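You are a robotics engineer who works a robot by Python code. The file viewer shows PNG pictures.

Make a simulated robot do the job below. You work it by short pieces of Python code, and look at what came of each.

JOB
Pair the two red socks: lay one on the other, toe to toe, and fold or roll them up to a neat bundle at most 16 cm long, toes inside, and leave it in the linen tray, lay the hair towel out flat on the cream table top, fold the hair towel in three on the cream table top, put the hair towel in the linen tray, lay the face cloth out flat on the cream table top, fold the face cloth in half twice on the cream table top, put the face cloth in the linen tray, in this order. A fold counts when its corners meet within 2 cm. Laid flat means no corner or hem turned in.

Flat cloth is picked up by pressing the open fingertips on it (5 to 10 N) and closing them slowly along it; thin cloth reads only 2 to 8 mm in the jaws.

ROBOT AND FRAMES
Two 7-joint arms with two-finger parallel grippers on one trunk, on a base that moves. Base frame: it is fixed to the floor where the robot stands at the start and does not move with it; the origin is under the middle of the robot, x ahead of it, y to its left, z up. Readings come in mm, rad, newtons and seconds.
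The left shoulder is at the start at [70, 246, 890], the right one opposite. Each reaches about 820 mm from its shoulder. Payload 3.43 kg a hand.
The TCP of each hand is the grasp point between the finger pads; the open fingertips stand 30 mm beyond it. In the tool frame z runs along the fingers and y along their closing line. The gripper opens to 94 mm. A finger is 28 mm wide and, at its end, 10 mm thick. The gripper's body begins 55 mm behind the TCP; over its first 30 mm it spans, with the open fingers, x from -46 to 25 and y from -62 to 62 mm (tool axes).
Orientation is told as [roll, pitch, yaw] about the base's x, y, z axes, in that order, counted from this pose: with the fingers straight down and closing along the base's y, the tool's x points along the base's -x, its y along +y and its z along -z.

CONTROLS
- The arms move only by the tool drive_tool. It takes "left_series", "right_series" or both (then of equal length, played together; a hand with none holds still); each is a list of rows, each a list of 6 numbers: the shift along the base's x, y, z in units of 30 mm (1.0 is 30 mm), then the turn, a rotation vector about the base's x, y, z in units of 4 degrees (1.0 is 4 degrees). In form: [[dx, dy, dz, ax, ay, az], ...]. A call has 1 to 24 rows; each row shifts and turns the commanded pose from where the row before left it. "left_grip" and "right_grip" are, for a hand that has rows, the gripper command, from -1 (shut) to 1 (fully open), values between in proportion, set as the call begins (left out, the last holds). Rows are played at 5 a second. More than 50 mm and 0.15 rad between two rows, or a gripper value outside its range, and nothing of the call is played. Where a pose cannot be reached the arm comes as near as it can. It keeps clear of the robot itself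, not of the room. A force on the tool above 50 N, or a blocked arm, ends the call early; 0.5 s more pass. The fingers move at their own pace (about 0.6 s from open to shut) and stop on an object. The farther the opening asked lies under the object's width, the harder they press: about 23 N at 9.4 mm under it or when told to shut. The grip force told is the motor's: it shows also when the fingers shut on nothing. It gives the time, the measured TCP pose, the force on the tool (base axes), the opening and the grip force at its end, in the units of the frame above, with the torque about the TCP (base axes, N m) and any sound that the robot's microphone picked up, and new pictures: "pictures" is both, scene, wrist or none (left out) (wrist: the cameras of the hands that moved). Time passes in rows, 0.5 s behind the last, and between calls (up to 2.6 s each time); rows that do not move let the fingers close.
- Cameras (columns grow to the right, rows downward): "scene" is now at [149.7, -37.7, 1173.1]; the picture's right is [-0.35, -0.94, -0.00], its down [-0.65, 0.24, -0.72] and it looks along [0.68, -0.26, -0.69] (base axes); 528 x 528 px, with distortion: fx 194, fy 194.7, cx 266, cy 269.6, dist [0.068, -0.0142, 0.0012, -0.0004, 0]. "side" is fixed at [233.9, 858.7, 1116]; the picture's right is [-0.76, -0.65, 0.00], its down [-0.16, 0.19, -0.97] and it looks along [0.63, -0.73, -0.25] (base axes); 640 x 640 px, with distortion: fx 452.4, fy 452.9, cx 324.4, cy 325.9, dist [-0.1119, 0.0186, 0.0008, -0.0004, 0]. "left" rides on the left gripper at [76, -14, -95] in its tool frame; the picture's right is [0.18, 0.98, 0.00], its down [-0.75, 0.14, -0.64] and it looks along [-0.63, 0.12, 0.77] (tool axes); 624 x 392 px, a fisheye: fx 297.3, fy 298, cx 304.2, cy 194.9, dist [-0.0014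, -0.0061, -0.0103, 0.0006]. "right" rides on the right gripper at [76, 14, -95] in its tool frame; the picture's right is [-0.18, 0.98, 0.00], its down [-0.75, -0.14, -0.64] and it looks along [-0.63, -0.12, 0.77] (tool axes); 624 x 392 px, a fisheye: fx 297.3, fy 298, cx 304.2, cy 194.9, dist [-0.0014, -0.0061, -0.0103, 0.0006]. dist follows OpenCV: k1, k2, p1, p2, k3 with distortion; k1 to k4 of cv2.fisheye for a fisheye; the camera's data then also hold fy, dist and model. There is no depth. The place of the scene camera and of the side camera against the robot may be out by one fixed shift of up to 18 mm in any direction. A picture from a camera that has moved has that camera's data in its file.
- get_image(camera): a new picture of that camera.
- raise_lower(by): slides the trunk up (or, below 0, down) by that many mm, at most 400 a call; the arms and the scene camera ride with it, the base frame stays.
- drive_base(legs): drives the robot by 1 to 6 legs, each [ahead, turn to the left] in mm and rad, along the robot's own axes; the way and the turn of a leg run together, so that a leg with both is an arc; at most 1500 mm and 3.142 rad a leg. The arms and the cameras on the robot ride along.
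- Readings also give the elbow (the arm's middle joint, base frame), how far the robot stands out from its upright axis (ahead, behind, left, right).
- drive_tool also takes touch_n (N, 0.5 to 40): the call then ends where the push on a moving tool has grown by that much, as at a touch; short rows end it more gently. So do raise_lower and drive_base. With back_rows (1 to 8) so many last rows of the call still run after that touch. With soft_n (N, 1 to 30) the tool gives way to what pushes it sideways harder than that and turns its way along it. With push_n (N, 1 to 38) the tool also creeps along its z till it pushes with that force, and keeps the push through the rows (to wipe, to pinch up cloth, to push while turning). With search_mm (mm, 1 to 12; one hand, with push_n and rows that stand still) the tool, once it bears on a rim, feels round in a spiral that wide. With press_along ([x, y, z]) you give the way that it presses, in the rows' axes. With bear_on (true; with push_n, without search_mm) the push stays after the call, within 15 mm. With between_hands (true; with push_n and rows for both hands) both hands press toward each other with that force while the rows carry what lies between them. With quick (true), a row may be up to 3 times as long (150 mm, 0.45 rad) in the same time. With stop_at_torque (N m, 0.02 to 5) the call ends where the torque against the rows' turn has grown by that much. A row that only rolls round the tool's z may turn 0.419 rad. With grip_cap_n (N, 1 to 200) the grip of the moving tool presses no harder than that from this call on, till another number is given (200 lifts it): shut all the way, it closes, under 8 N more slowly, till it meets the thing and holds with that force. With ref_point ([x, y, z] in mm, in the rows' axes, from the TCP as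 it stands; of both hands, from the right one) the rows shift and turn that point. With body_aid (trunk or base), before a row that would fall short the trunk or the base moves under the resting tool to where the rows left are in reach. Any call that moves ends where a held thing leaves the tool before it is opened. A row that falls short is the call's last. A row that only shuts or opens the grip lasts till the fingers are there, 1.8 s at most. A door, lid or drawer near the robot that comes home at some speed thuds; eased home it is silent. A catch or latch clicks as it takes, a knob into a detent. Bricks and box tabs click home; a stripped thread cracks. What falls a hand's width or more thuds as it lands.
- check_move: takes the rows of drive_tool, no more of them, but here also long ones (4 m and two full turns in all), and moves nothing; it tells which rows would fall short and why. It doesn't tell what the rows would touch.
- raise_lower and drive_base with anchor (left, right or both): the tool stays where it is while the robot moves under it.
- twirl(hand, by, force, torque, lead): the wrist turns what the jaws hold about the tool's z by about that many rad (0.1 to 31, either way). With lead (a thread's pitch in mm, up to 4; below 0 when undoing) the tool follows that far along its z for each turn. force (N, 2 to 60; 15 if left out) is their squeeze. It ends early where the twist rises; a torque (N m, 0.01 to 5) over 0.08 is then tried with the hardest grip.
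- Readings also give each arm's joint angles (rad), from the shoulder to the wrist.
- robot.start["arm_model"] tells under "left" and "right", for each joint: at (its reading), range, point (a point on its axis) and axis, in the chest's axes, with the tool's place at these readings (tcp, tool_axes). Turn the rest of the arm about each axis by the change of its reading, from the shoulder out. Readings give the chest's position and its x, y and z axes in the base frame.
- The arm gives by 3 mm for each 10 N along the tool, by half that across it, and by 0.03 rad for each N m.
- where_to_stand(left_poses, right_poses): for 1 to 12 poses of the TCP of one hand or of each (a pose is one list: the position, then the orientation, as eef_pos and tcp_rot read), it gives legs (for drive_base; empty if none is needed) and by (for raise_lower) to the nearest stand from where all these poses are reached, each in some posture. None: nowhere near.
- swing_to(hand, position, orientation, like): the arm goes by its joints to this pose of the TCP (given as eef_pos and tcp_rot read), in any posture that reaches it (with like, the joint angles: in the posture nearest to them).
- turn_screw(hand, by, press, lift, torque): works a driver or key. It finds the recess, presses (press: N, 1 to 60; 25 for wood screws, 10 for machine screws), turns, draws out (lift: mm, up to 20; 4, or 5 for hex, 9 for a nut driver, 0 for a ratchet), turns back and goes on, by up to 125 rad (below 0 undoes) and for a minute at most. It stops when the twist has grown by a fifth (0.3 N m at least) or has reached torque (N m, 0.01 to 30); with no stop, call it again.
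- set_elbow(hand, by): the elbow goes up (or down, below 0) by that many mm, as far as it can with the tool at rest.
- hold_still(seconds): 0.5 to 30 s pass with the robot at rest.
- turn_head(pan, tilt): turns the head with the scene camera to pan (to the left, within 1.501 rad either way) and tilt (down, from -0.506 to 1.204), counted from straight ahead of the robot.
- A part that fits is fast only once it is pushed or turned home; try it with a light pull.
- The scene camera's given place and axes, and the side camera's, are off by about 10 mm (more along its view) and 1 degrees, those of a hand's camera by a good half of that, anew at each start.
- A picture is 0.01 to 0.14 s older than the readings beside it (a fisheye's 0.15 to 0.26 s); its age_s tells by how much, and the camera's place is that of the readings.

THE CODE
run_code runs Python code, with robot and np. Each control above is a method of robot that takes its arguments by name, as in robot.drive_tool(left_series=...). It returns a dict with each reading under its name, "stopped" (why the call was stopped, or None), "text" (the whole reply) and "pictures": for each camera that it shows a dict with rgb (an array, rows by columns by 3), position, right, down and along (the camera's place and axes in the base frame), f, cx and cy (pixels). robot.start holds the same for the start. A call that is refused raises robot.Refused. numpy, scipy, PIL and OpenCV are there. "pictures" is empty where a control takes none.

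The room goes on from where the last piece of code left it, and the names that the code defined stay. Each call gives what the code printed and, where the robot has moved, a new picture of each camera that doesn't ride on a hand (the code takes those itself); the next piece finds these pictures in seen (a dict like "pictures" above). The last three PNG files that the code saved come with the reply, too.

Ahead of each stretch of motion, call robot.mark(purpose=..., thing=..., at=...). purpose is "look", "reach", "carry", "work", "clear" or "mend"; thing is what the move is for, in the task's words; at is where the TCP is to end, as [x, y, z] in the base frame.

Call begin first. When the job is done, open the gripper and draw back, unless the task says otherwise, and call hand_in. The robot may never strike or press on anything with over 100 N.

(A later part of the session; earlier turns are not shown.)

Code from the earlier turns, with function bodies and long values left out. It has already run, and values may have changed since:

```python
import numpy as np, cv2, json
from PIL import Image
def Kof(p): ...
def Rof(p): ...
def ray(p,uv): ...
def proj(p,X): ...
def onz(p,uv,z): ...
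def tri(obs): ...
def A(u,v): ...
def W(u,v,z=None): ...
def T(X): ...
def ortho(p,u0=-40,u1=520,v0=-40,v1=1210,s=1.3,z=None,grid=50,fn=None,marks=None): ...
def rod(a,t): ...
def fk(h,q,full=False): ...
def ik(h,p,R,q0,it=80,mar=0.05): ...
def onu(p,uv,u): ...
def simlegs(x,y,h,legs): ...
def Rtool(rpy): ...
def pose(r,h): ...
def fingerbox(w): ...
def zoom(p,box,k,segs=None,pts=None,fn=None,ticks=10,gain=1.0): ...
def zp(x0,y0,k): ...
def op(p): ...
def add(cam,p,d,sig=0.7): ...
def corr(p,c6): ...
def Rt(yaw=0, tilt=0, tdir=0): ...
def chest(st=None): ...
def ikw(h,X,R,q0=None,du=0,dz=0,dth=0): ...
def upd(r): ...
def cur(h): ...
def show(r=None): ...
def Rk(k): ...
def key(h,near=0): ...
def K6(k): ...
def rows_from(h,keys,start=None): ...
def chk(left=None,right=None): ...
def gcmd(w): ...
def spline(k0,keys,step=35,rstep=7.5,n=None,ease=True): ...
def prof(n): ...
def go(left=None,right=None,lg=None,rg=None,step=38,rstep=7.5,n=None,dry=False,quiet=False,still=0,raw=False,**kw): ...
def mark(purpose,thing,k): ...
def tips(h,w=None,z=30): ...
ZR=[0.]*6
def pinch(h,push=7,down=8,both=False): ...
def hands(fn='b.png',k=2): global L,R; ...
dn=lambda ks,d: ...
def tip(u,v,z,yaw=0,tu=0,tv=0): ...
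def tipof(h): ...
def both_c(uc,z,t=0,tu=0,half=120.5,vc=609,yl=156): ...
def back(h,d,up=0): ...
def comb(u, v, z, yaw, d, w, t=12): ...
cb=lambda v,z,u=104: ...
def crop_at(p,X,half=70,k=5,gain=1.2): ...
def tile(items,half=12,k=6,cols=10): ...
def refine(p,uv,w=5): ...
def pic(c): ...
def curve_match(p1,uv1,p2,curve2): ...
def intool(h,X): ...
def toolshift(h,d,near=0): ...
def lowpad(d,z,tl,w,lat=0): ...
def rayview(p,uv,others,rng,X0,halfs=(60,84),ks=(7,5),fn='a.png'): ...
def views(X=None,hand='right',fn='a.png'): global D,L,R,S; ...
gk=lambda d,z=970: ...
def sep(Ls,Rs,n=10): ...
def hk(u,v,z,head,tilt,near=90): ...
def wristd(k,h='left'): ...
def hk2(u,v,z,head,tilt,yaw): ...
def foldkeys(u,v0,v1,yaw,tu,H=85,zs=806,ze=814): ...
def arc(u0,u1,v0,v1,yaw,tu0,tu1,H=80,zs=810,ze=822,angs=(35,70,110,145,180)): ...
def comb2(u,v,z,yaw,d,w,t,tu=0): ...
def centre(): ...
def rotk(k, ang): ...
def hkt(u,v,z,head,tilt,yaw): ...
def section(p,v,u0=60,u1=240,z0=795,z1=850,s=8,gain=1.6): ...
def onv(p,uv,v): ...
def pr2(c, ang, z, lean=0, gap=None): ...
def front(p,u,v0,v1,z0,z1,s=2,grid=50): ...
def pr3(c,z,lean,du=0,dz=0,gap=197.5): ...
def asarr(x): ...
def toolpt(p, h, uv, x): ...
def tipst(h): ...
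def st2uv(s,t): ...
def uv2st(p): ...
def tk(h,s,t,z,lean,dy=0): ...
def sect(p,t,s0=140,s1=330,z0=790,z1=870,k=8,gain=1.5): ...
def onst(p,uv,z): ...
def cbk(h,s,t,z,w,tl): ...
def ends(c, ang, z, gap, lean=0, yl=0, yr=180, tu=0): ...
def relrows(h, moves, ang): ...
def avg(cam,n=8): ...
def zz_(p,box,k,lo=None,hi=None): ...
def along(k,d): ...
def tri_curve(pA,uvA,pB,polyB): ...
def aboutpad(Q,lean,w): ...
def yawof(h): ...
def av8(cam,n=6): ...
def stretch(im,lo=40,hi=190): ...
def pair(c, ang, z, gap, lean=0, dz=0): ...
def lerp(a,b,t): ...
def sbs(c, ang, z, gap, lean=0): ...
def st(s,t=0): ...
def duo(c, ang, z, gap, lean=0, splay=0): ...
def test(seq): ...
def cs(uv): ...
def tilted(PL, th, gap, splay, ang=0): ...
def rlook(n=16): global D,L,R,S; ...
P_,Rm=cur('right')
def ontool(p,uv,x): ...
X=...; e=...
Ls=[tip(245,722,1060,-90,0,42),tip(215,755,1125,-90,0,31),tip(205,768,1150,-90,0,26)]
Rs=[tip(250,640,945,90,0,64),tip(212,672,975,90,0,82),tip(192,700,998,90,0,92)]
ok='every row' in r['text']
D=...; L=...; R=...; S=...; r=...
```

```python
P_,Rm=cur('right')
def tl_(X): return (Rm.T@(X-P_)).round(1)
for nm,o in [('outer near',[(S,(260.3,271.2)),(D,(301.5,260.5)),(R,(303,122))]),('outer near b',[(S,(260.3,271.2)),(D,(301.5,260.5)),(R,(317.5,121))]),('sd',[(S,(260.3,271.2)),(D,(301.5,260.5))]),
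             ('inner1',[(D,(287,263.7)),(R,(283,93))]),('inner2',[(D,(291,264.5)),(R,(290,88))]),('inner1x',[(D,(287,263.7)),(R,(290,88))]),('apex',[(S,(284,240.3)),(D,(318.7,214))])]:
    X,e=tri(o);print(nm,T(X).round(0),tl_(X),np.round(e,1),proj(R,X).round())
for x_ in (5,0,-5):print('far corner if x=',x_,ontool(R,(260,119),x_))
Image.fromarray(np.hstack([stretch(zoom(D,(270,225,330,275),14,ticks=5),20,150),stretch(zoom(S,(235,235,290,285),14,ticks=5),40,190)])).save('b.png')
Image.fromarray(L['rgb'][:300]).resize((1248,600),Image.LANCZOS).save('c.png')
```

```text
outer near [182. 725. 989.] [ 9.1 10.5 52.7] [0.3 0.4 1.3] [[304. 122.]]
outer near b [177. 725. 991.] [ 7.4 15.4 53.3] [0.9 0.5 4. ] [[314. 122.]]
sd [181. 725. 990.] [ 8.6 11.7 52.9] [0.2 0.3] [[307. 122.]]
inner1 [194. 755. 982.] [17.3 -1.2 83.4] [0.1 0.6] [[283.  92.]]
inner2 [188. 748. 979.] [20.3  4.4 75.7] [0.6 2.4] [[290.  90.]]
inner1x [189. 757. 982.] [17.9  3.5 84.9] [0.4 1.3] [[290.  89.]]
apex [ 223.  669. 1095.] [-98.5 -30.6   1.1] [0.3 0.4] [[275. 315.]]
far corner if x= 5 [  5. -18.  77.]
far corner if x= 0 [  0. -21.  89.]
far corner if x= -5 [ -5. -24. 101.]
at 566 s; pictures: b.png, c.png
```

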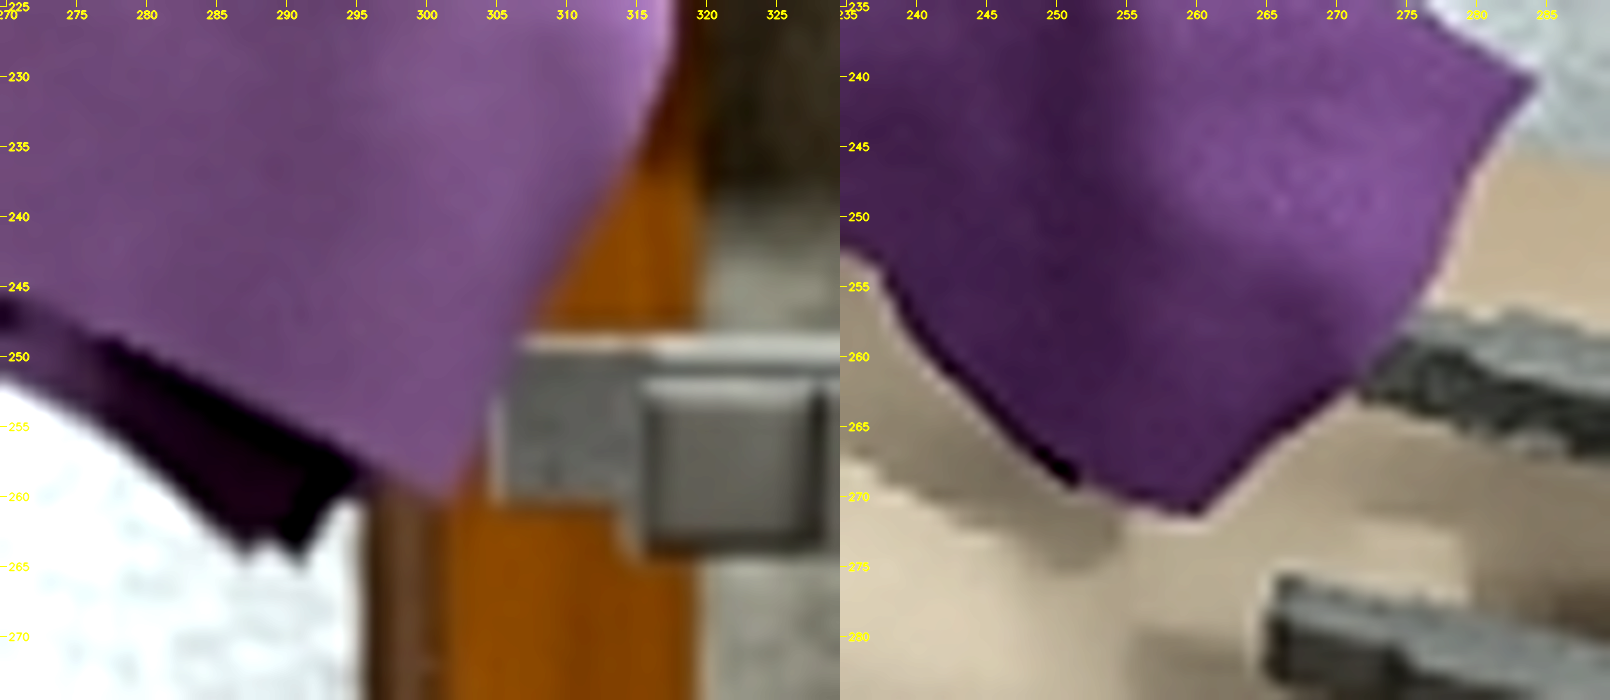

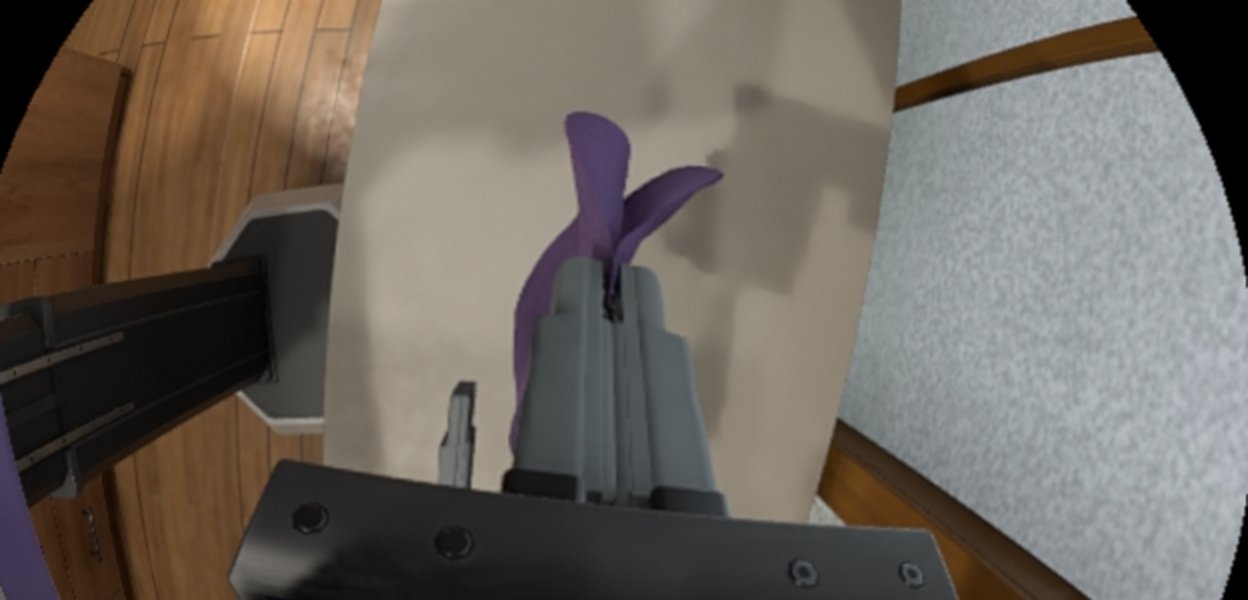

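```python
print([ontool(R,q_,x_) for q_,x_ in (((303,122),9),((303,145),-8),((304,170),-27))])
k1=tip(179.5,703,1007,90,0,101);k2=tip(179.5,733,1013.5,90,0,102)
r=go(right=[k1,k2],dry=True,step=12);ok='every row' in r['text']
if ok:
    r=go(right=[k1,k2],rg=18,step=11)
    R=avg('right',10);S=av8('scene',6);D=av8('side',8)
    Rr=dict(R);Rr['rgb']=(255*((R['rgb']-4).clip(0)/170).clip(0,1)**0.7).astype(np.uint8);R['rgb']=R['rgb'].clip(0,255).astype(np.uint8)
    Image.fromarray(zoom(Rr,(190,50,380,240),6)).save('a.png')
    Image.fromarray(np.hstack([stretch(zoom(D,(270,225,330,275),14,ticks=5),20,150),stretch(zoom(S,(235,235,290,285),14,ticks=5),40,190)])).save('b.png')
```

```text
[array([ 9., 10., 53.]), array([-8.,  7., 58.]), array([-27.,   4.,  60.])]
5 rows: every row is in reach
L uvz [ 204.4  755.5 1176.8] yaw,tilt,dir [-90.1  25.9  89.6] w 2.8 gf 23.0 F [0.2, 0.0, 0.1] q [ 2.2   0.2   1.17  1.43 -0.41 -2.24  0.1 ] elb [ -26.  915. 1375.]
R uvz [ 177.6  702.9 1007.6] yaw,tilt,dir [ 89.9 101.8  90.1] w 17.8 gf 0.0 F [-0.1, 0.2, -0.1] q [0.39 0.52 2.33 1.71 2.31 0.74 1.17] elb [-30. 258. 977.]
stopped: None clock 567.4
right joints allow a turn about the tool's z of: [2.094, -4.189]
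at 568 s; pictures: scene, side, a.png, b.png
```

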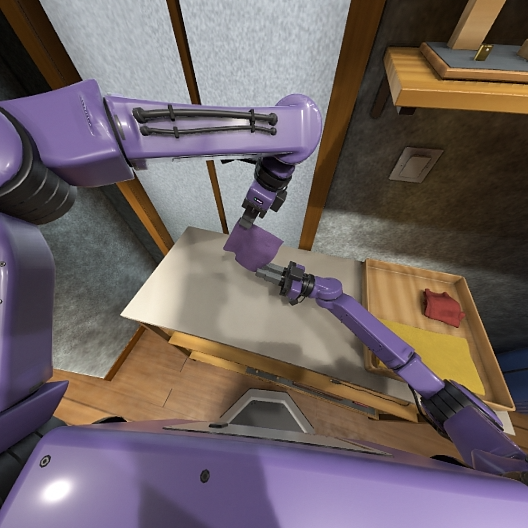

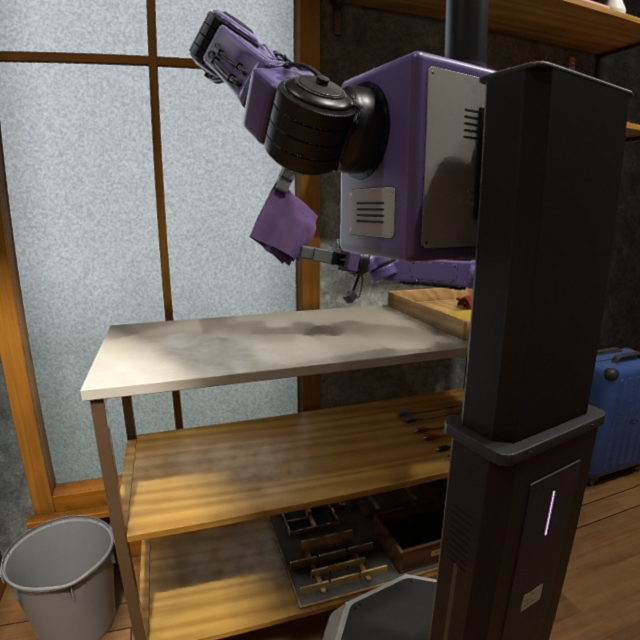

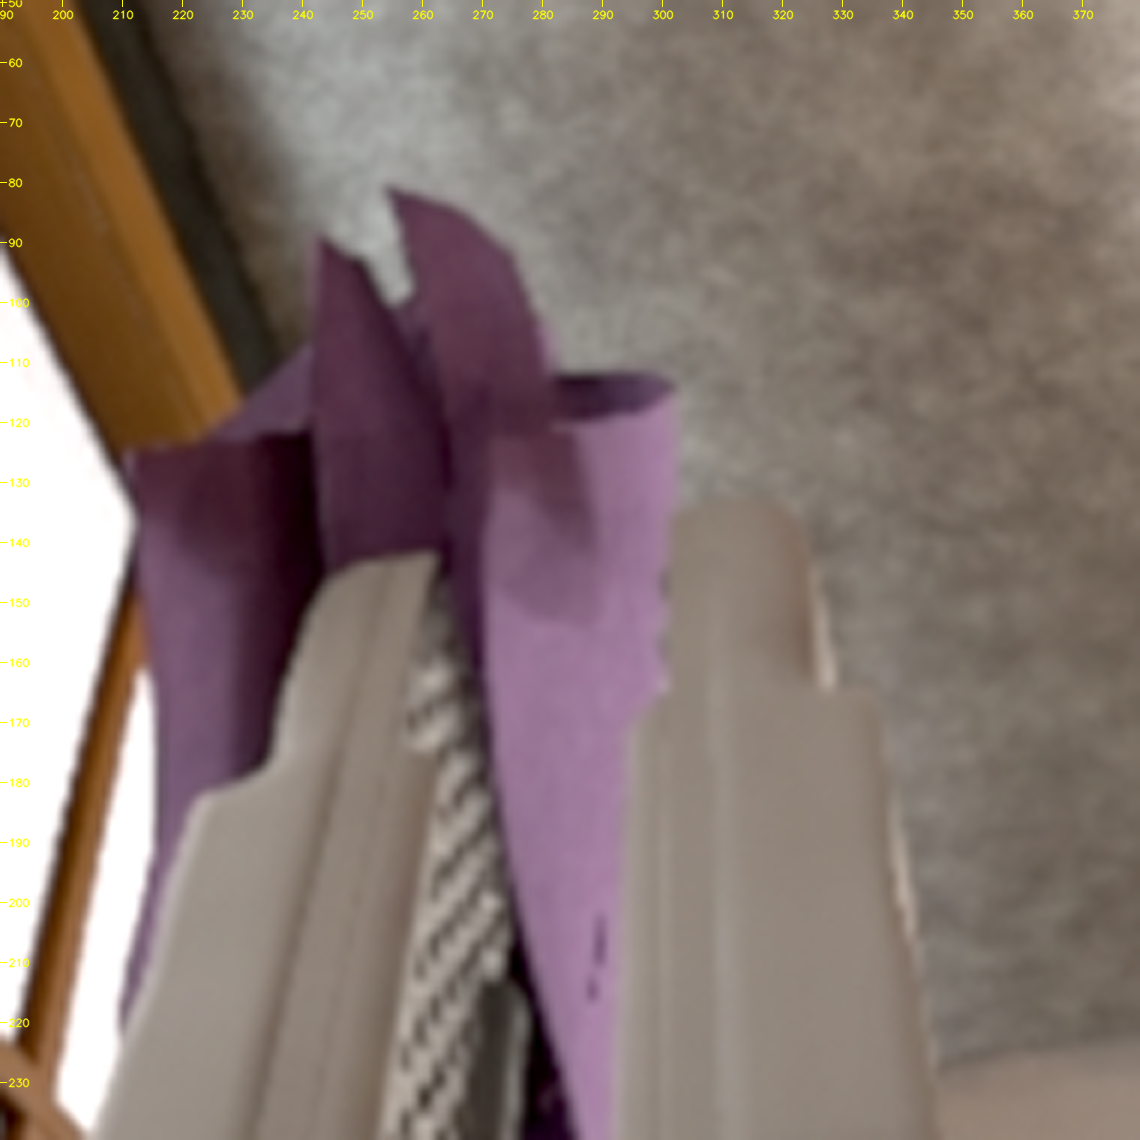

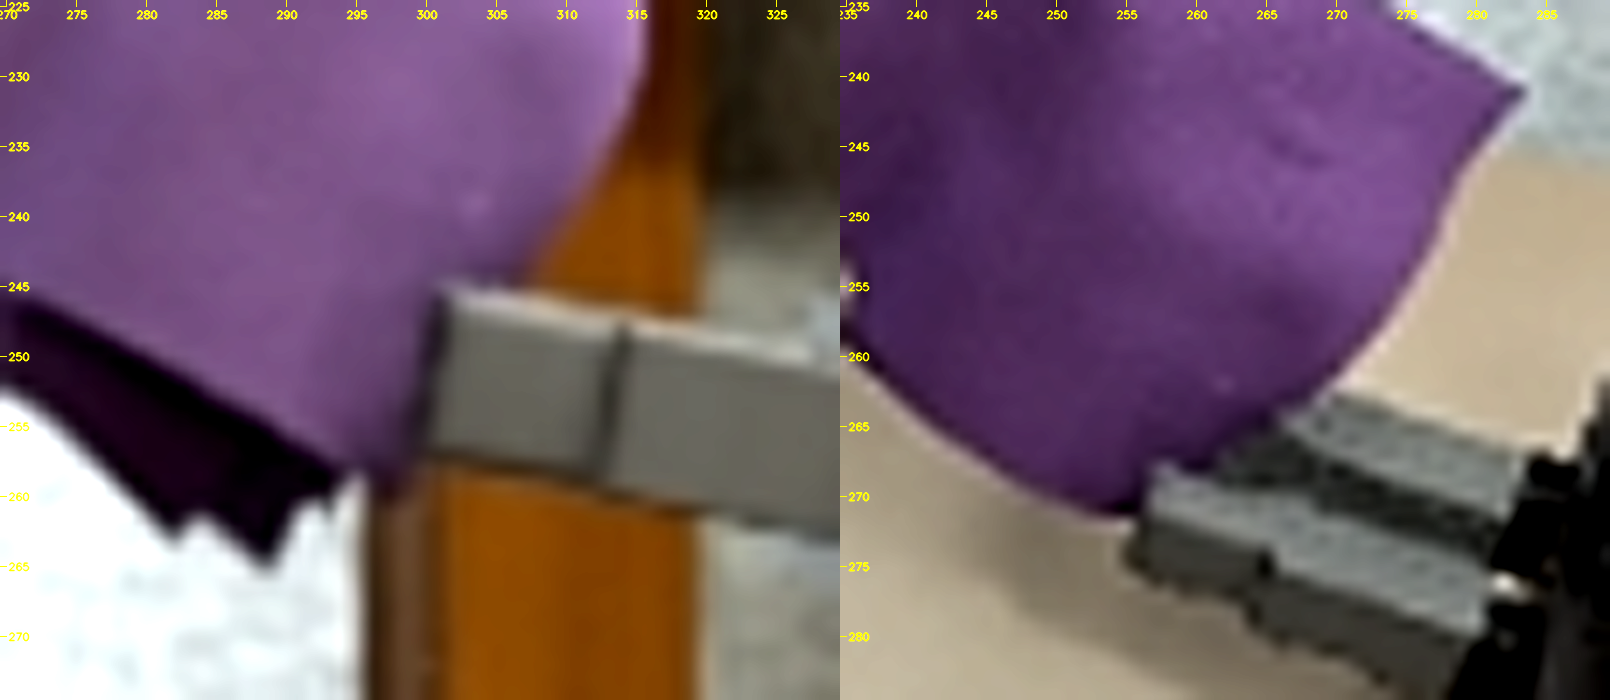

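```python
k0=key('right',90)
r=go(right=[k0+[-7,2,1,0,0,0],along(k0+[-11,0,2,0,0,0],12)],n=5,quiet=True)
R=avg('right',8);S=av8('scene',6);D=av8('side',8)
Rr=dict(R);Rr['rgb']=(255*((R['rgb']-4).clip(0)/170).clip(0,1)**0.7).astype(np.uint8);R['rgb']=R['rgb'].clip(0,255).astype(np.uint8)
Image.fromarray(zoom(Rr,(190,50,380,240),6)).save('a.png')
Image.fromarray(np.hstack([stretch(zoom(D,(270,225,330,275),14,ticks=5),20,150),stretch(zoom(S,(235,235,290,285),14,ticks=5),40,190)])).save('b.png');show(r)
```

```text
L uvz [ 204.5  755.6 1176.7] yaw,tilt,dir [-90.1  25.9  89.6] w 2.8 gf 22.8 F [0.1, -0.1, 0.0] q [ 2.2   0.2   1.17  1.43 -0.41 -2.24  0.1 ] elb [ -26.  915. 1375.]
R uvz [ 168.3  714.4 1011.1] yaw,tilt,dir [ 89.9 101.7  90.1] w 17.8 gf 0.0 F [0.3, -0.9, -0.3] q [0.39 0.51 2.3  1.74 2.3  0.69 1.2 ] elb [-32. 256. 976.]
stopped: None clock 569.1
right joints allow a turn about the tool's z of: [2.094, -4.363]
at 569 s; pictures: scene, side, a.png, b.png
```

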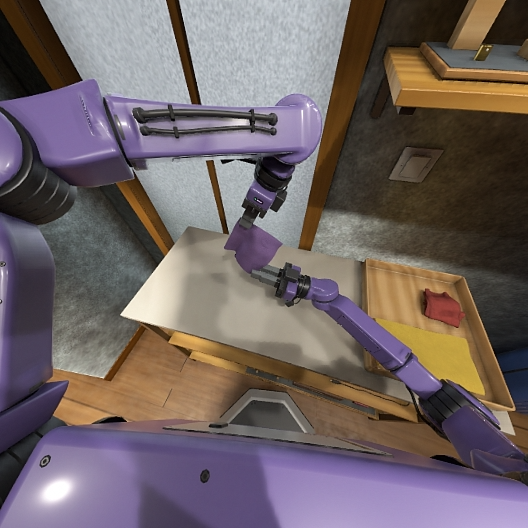

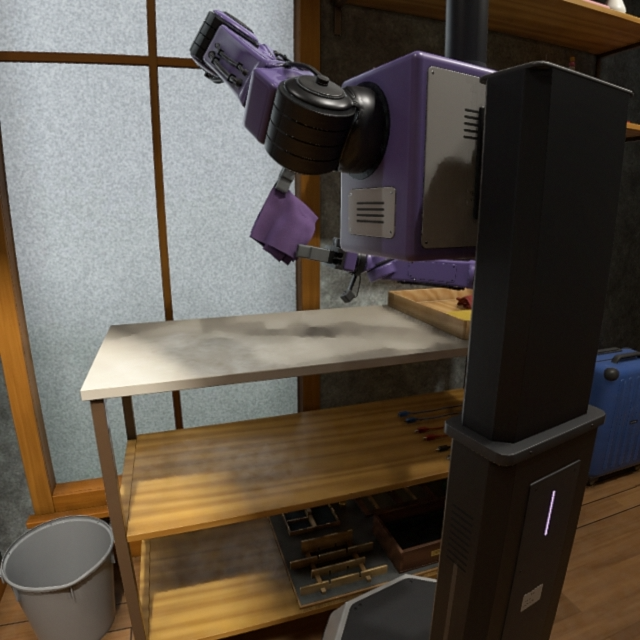

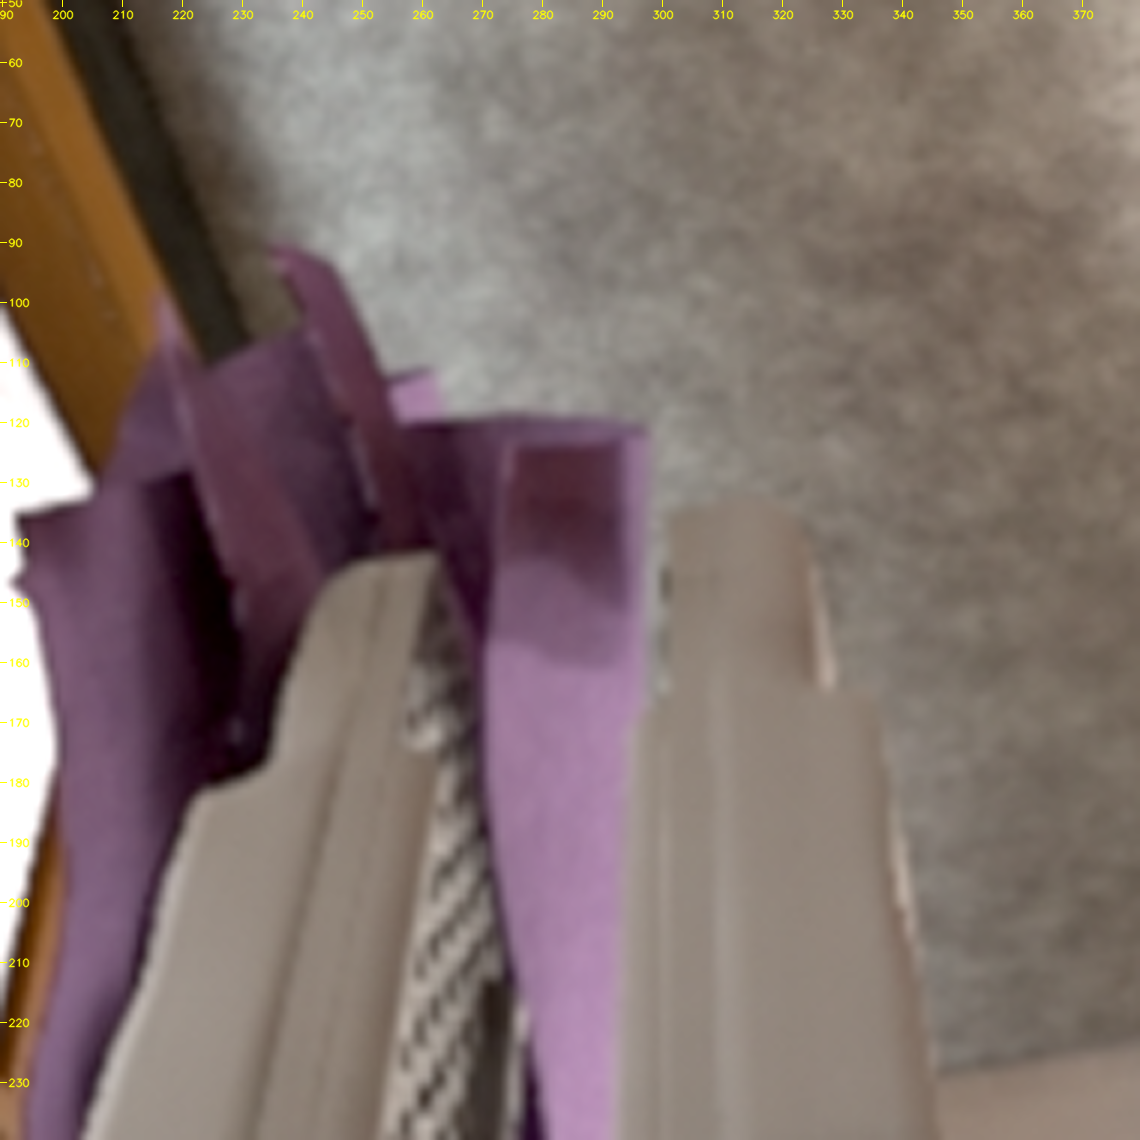

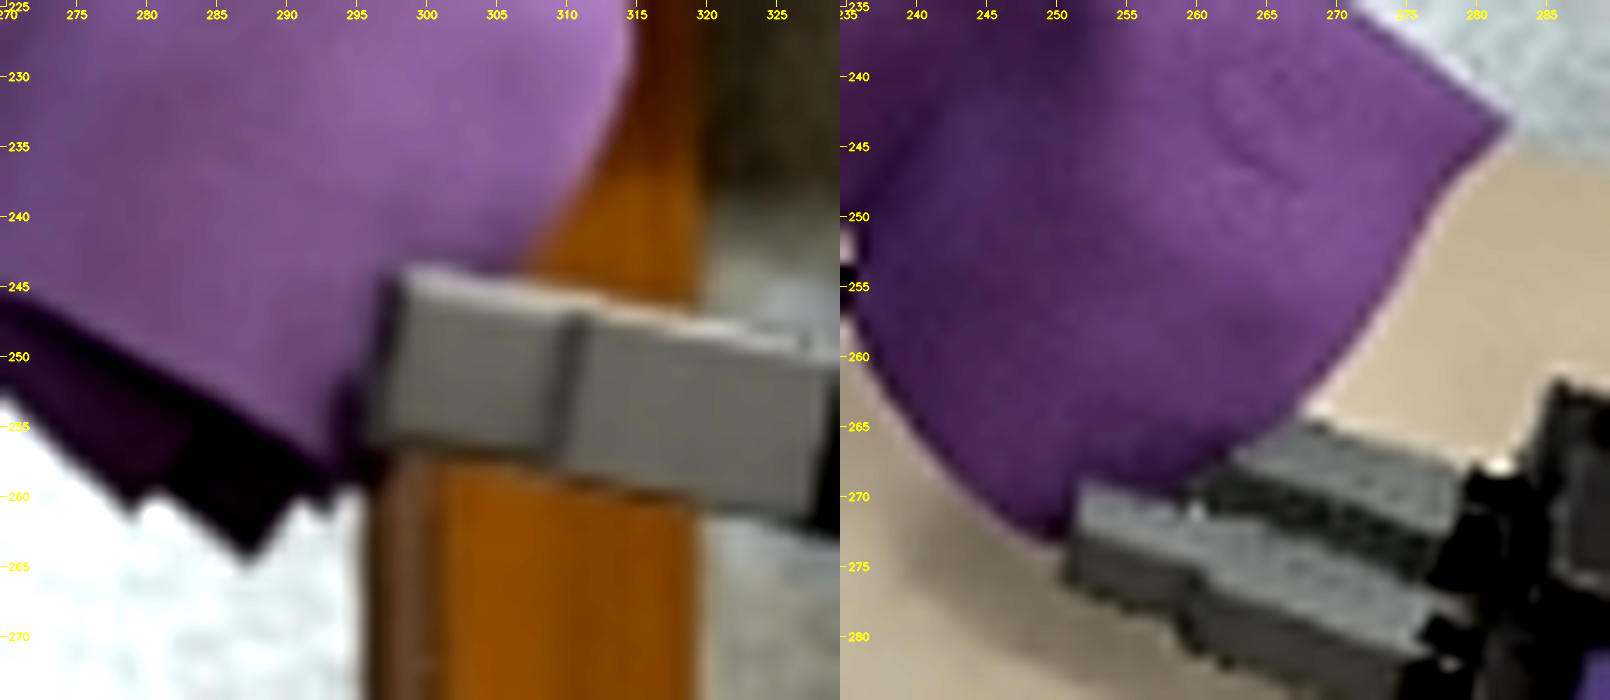

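```python
r=upd(robot.drive_tool(right_series=[ZR]*3,right_grip=-1,grip_cap_n=200));show(r)
R=avg('right',8);S=av8('scene',6);D=av8('side',8)
Rr=dict(R);Rr['rgb']=(255*((R['rgb']-4).clip(0)/170).clip(0,1)**0.7).astype(np.uint8);R['rgb']=R['rgb'].clip(0,255).astype(np.uint8)
Image.fromarray(zoom(Rr,(190,50,380,240),6)).save('a.png')
Image.fromarray(np.hstack([stretch(zoom(D,(270,225,330,275),14,ticks=5),20,150),stretch(zoom(S,(235,235,290,285),14,ticks=5),40,190)])).save('b.png')
```

```text
L uvz [ 204.5  755.6 1176.7] yaw,tilt,dir [-90.1  25.9  89.6] w 2.8 gf 23.1 F [0.5, 0.4, -0.5] q [ 2.2   0.2   1.17  1.43 -0.41 -2.24  0.1 ] elb [ -26.  915. 1375.]
R uvz [ 168.4  714.5 1011.2] yaw,tilt,dir [ 89.9 101.7  90.1] w 1.7 gf 23.3 F [-0.3, 0.3, 0.5] q [0.39 0.51 2.3  1.74 2.3  0.69 1.2 ] elb [-32. 256. 976.]
stopped: None clock 570.4
right joints allow a turn about the tool's z of: [2.094, -4.363]
at 570 s; pictures: scene, side, a.png, b.png
```

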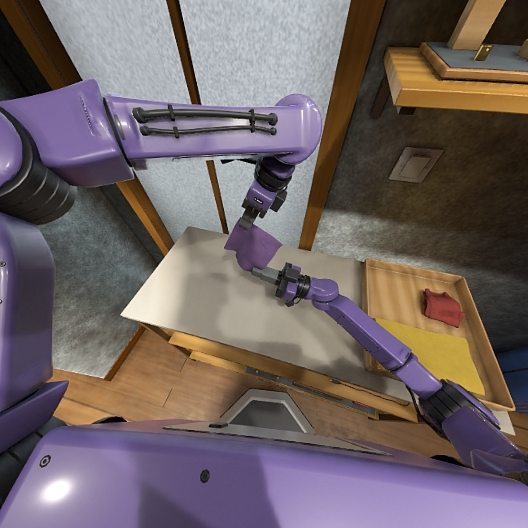

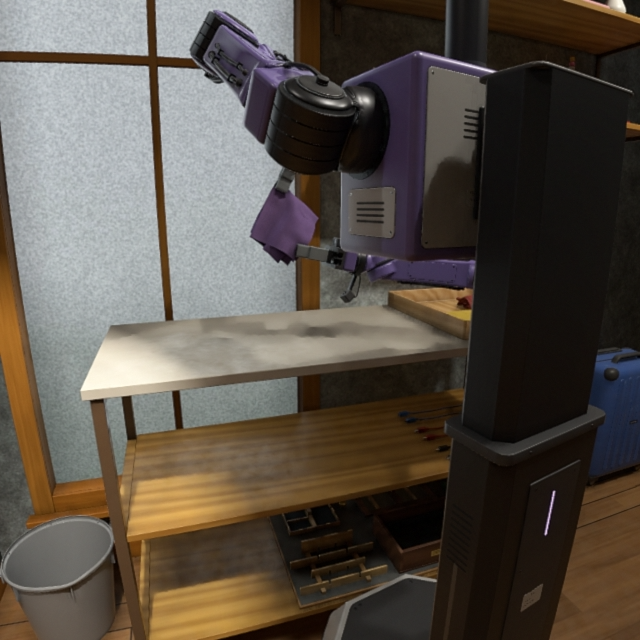

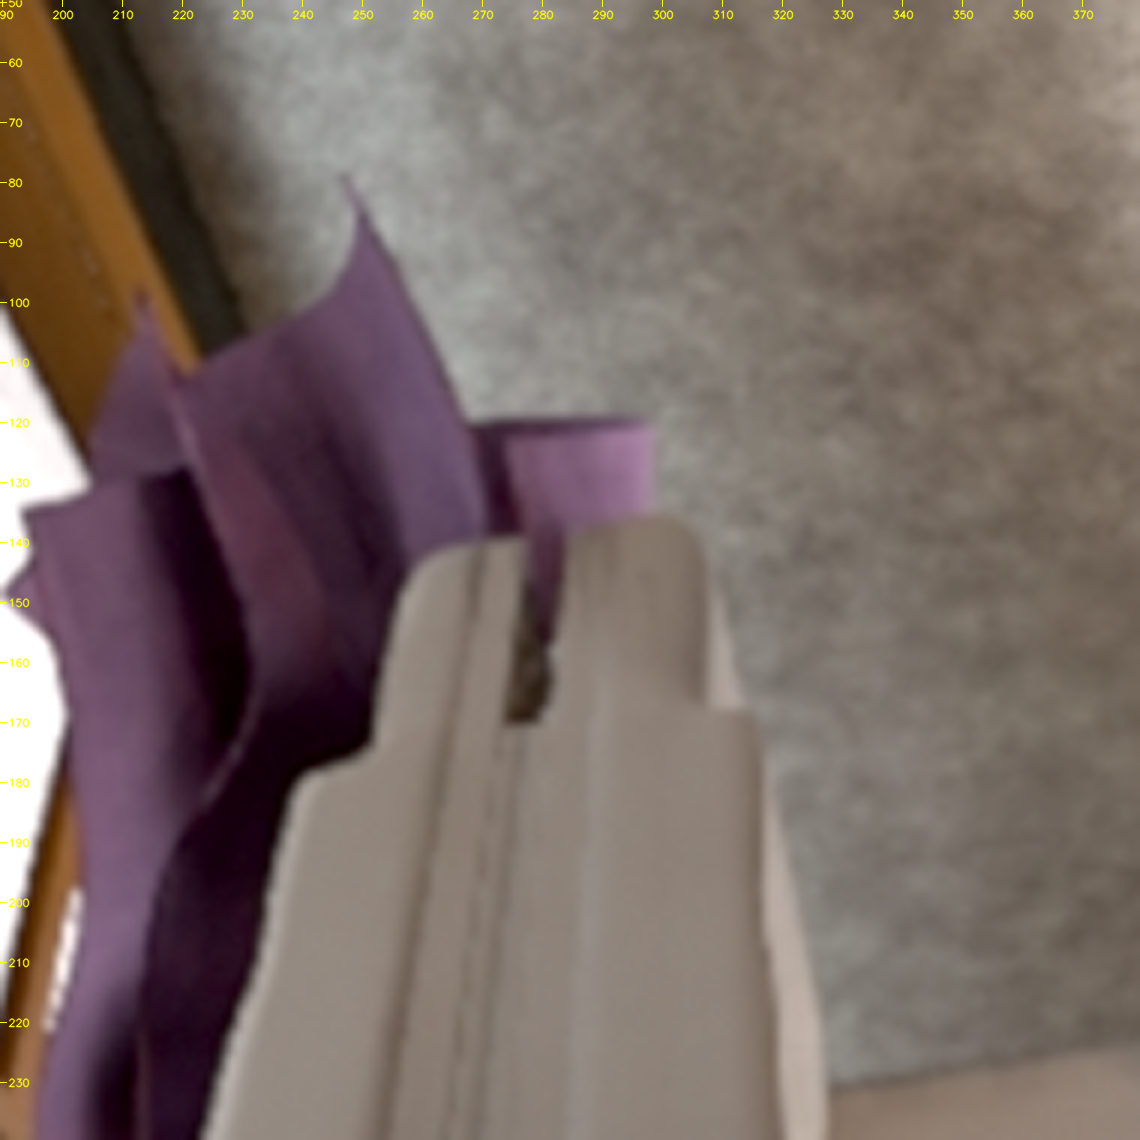

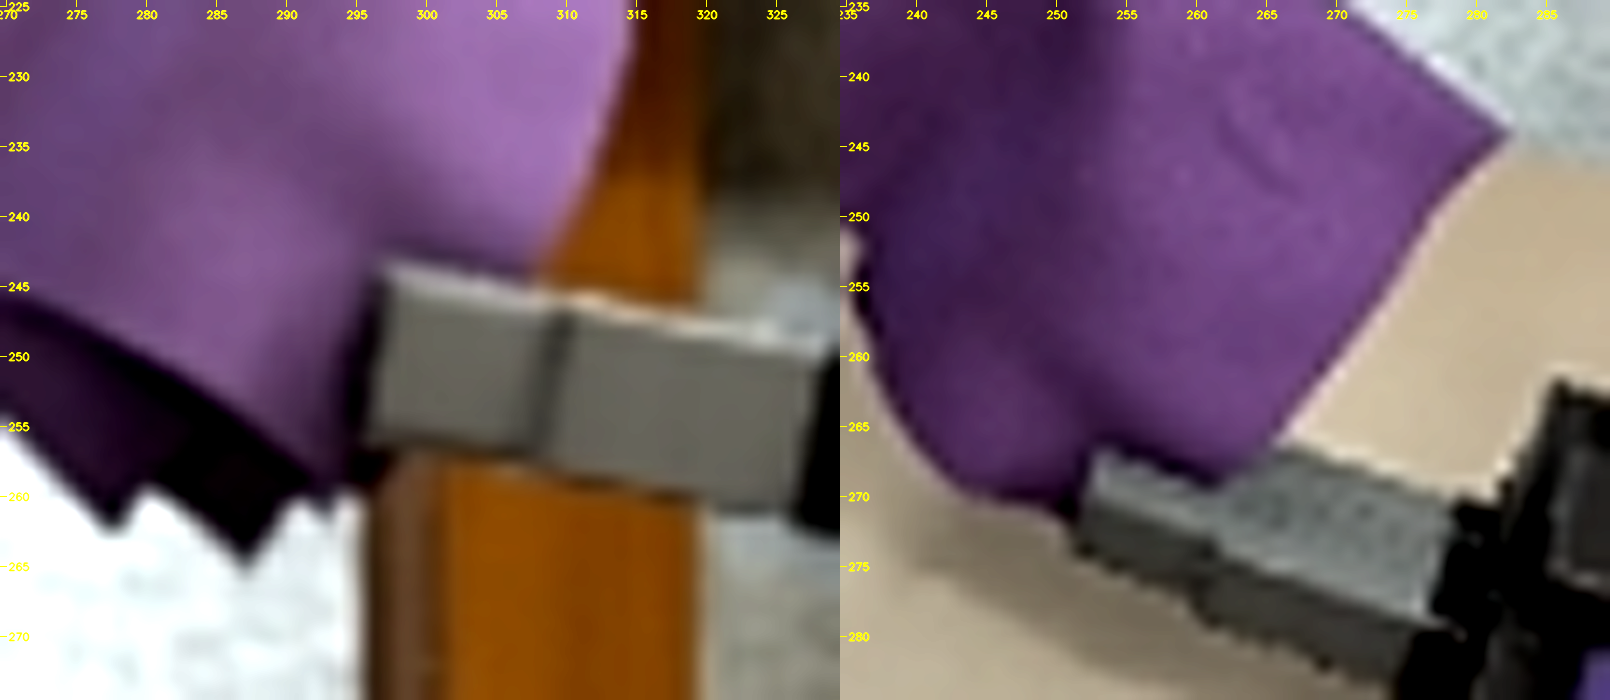

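```python
Ls=[tip(203,792,1120,-90,0,5),tip(198,818,1070,-90,0,-22)];Rs=[tip(167,715,1048,90,0,82),tip(165,682,1092,90,0,55)]
Ls2=[tip(196,850,1050,-90,0,-35),tip(190,875,960,-90,0,-62),tip(185,860,915,-90,0,-76)];Rs2=[tip(165,668,1120,90,0,38),tip(165,655,1148,90,0,20),tip(165,650,1158,90,0,10)]
txt=robot.check_move(left_series=rows_from('left',Ls+Ls2),right_series=rows_from('right',Rs+Rs2))['text'];print(txt[:500])
r=go(left=Ls,right=Rs,dry=True,step=24,rstep=6);ok='every row' in r['text'] and 'every row' in txt
if ok:
    mark('mend','face cloth',Rs2[-1])
    r=go(left=Ls,right=Rs,step=24,rstep=6)
    views(W(180,740,1020),'right')
```

```text
every row is in reach
10 rows: every row is in reach
L uvz [ 198.   827.4 1097.9] yaw,tilt,dir [-89.9  21.9 -89.8] w 2.8 gf 23.0 F [0.0, -0.7, 0.1] q [ 1.77  0.85  1.49  1.67 -0.62 -1.68 -0.44] elb [ -88. 1073. 1252.]
R uvz [ 163.4  658.  1111. ] yaw,tilt,dir [90.2 55.1 89.8] w 1.7 gf 23.3 F [1.0, 0.9, -0.1] q [1.6  0.93 1.57 2.1  1.69 0.75 2.58] elb [  62.  181. 1218.]
stopped: None clock 573.0
left joints allow a turn about the tool's z of: [3.142, -4.712]
right joints allow a turn about the tool's z of: [1.047, -5.585]
at 574 s; pictures: scene, side, b.png, a.png
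```

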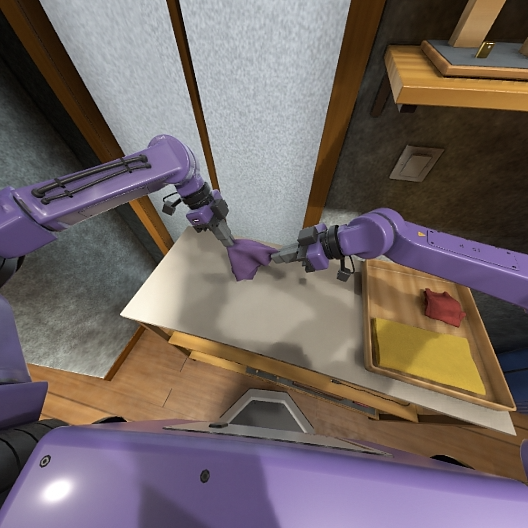

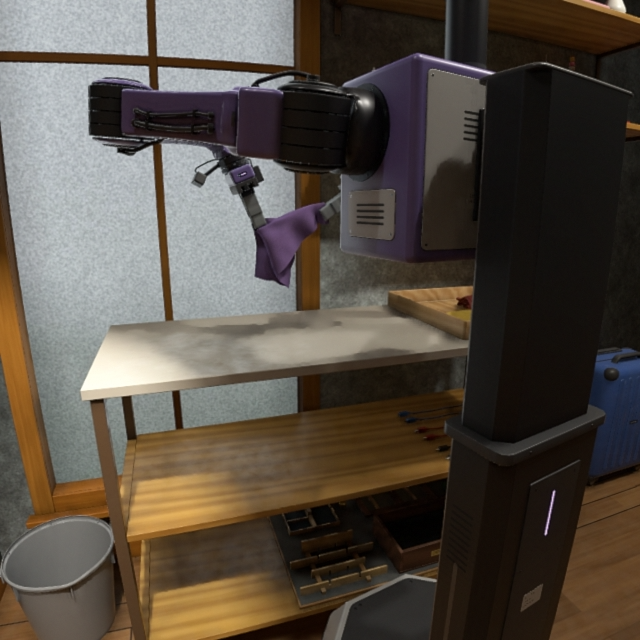

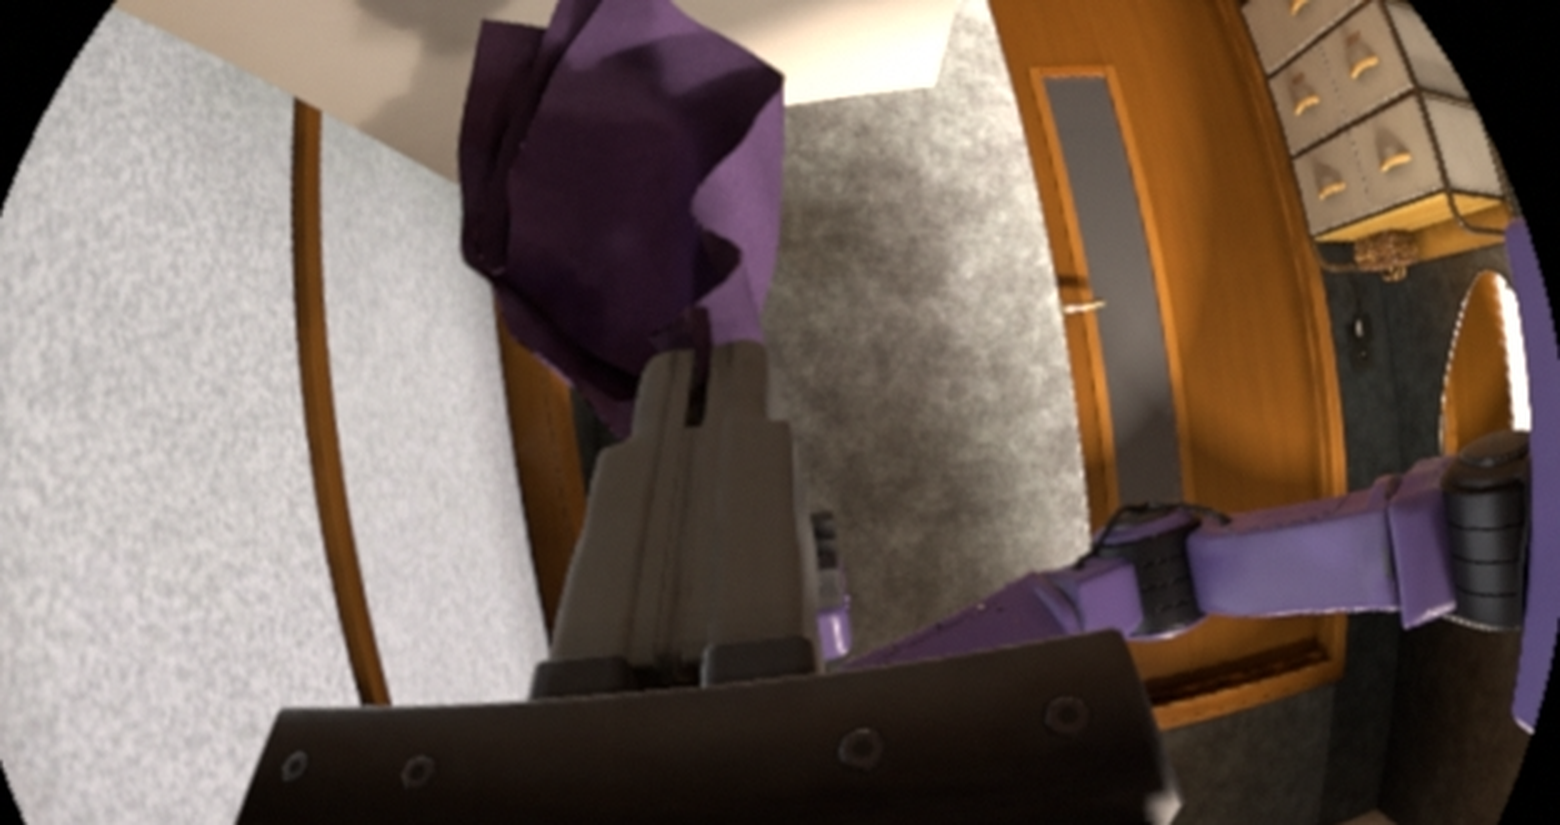

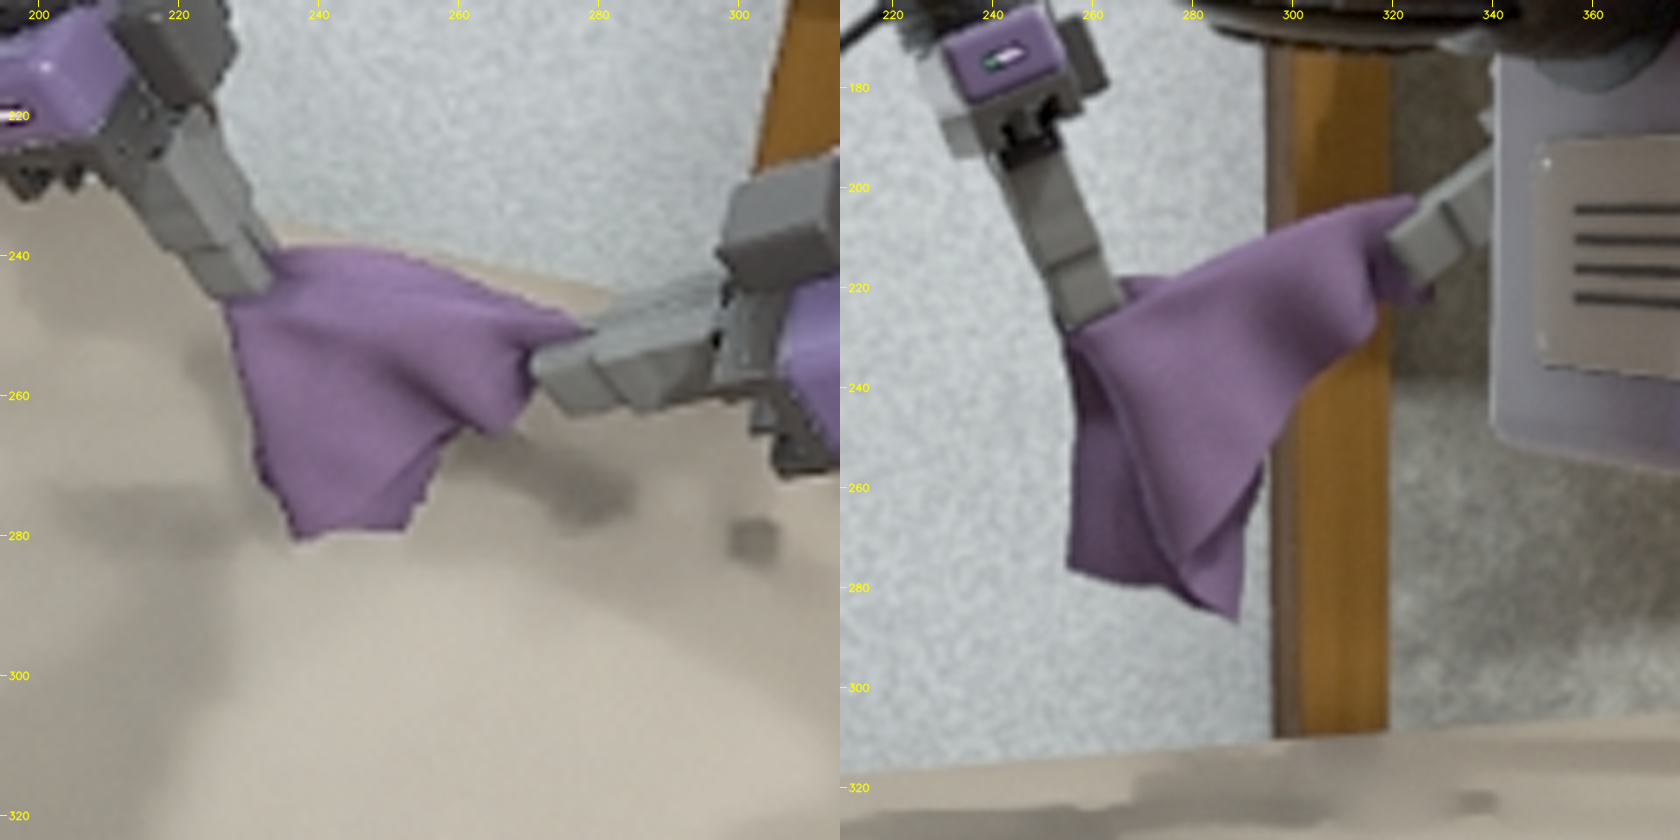

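```python
r=go(left=Ls2,right=Rs2,dry=True,step=26,rstep=6);ok='every row' in r['text']
if ok:
    r=go(left=Ls2,right=Rs2,lg=50,step=26,rstep=6)
    upd(robot.hold_still(seconds=1.0))
    S=av8('scene',6);D=av8('side',8);L=av8('left',5);R=av8('right',4)
    Image.fromarray(np.hstack([crop_at(S,W(170,700,960),60,7,1.3),crop_at(D,W(170,700,980),105,4,1.3)])).save('a.png')
    Image.fromarray(np.vstack([L['rgb'][:330],R['rgb'][:300]])).resize((1248,1260),Image.LANCZOS).save('b.png')
```

```text
12 rows: every row is in reach
L uvz [185.4 891.6 922.5] yaw,tilt,dir [-90.4  76.1 -90.2] w 49.8 gf 0.0 F [0.7, 0.5, 0.5] q [ 1.04  0.88  1.66  1.14  0.14 -1.66 -1.47] elb [-118. 1074. 1111.]
R uvz [ 166.   645.2 1185.9] yaw,tilt,dir [90.  10.  90.6] w 1.7 gf 23.1 F [-1.2, 0.0, -0.1] q [2.14 0.49 1.38 1.73 1.6  1.7  2.42] elb [  76.  286. 1354.]
stopped: None clock 576.9
left joints allow a turn about the tool's z of: [1.92, -4.887]
right joints allow a turn about the tool's z of: [0.524, -5.411]
at 580 s; pictures: scene, side, a.png, b.png
```

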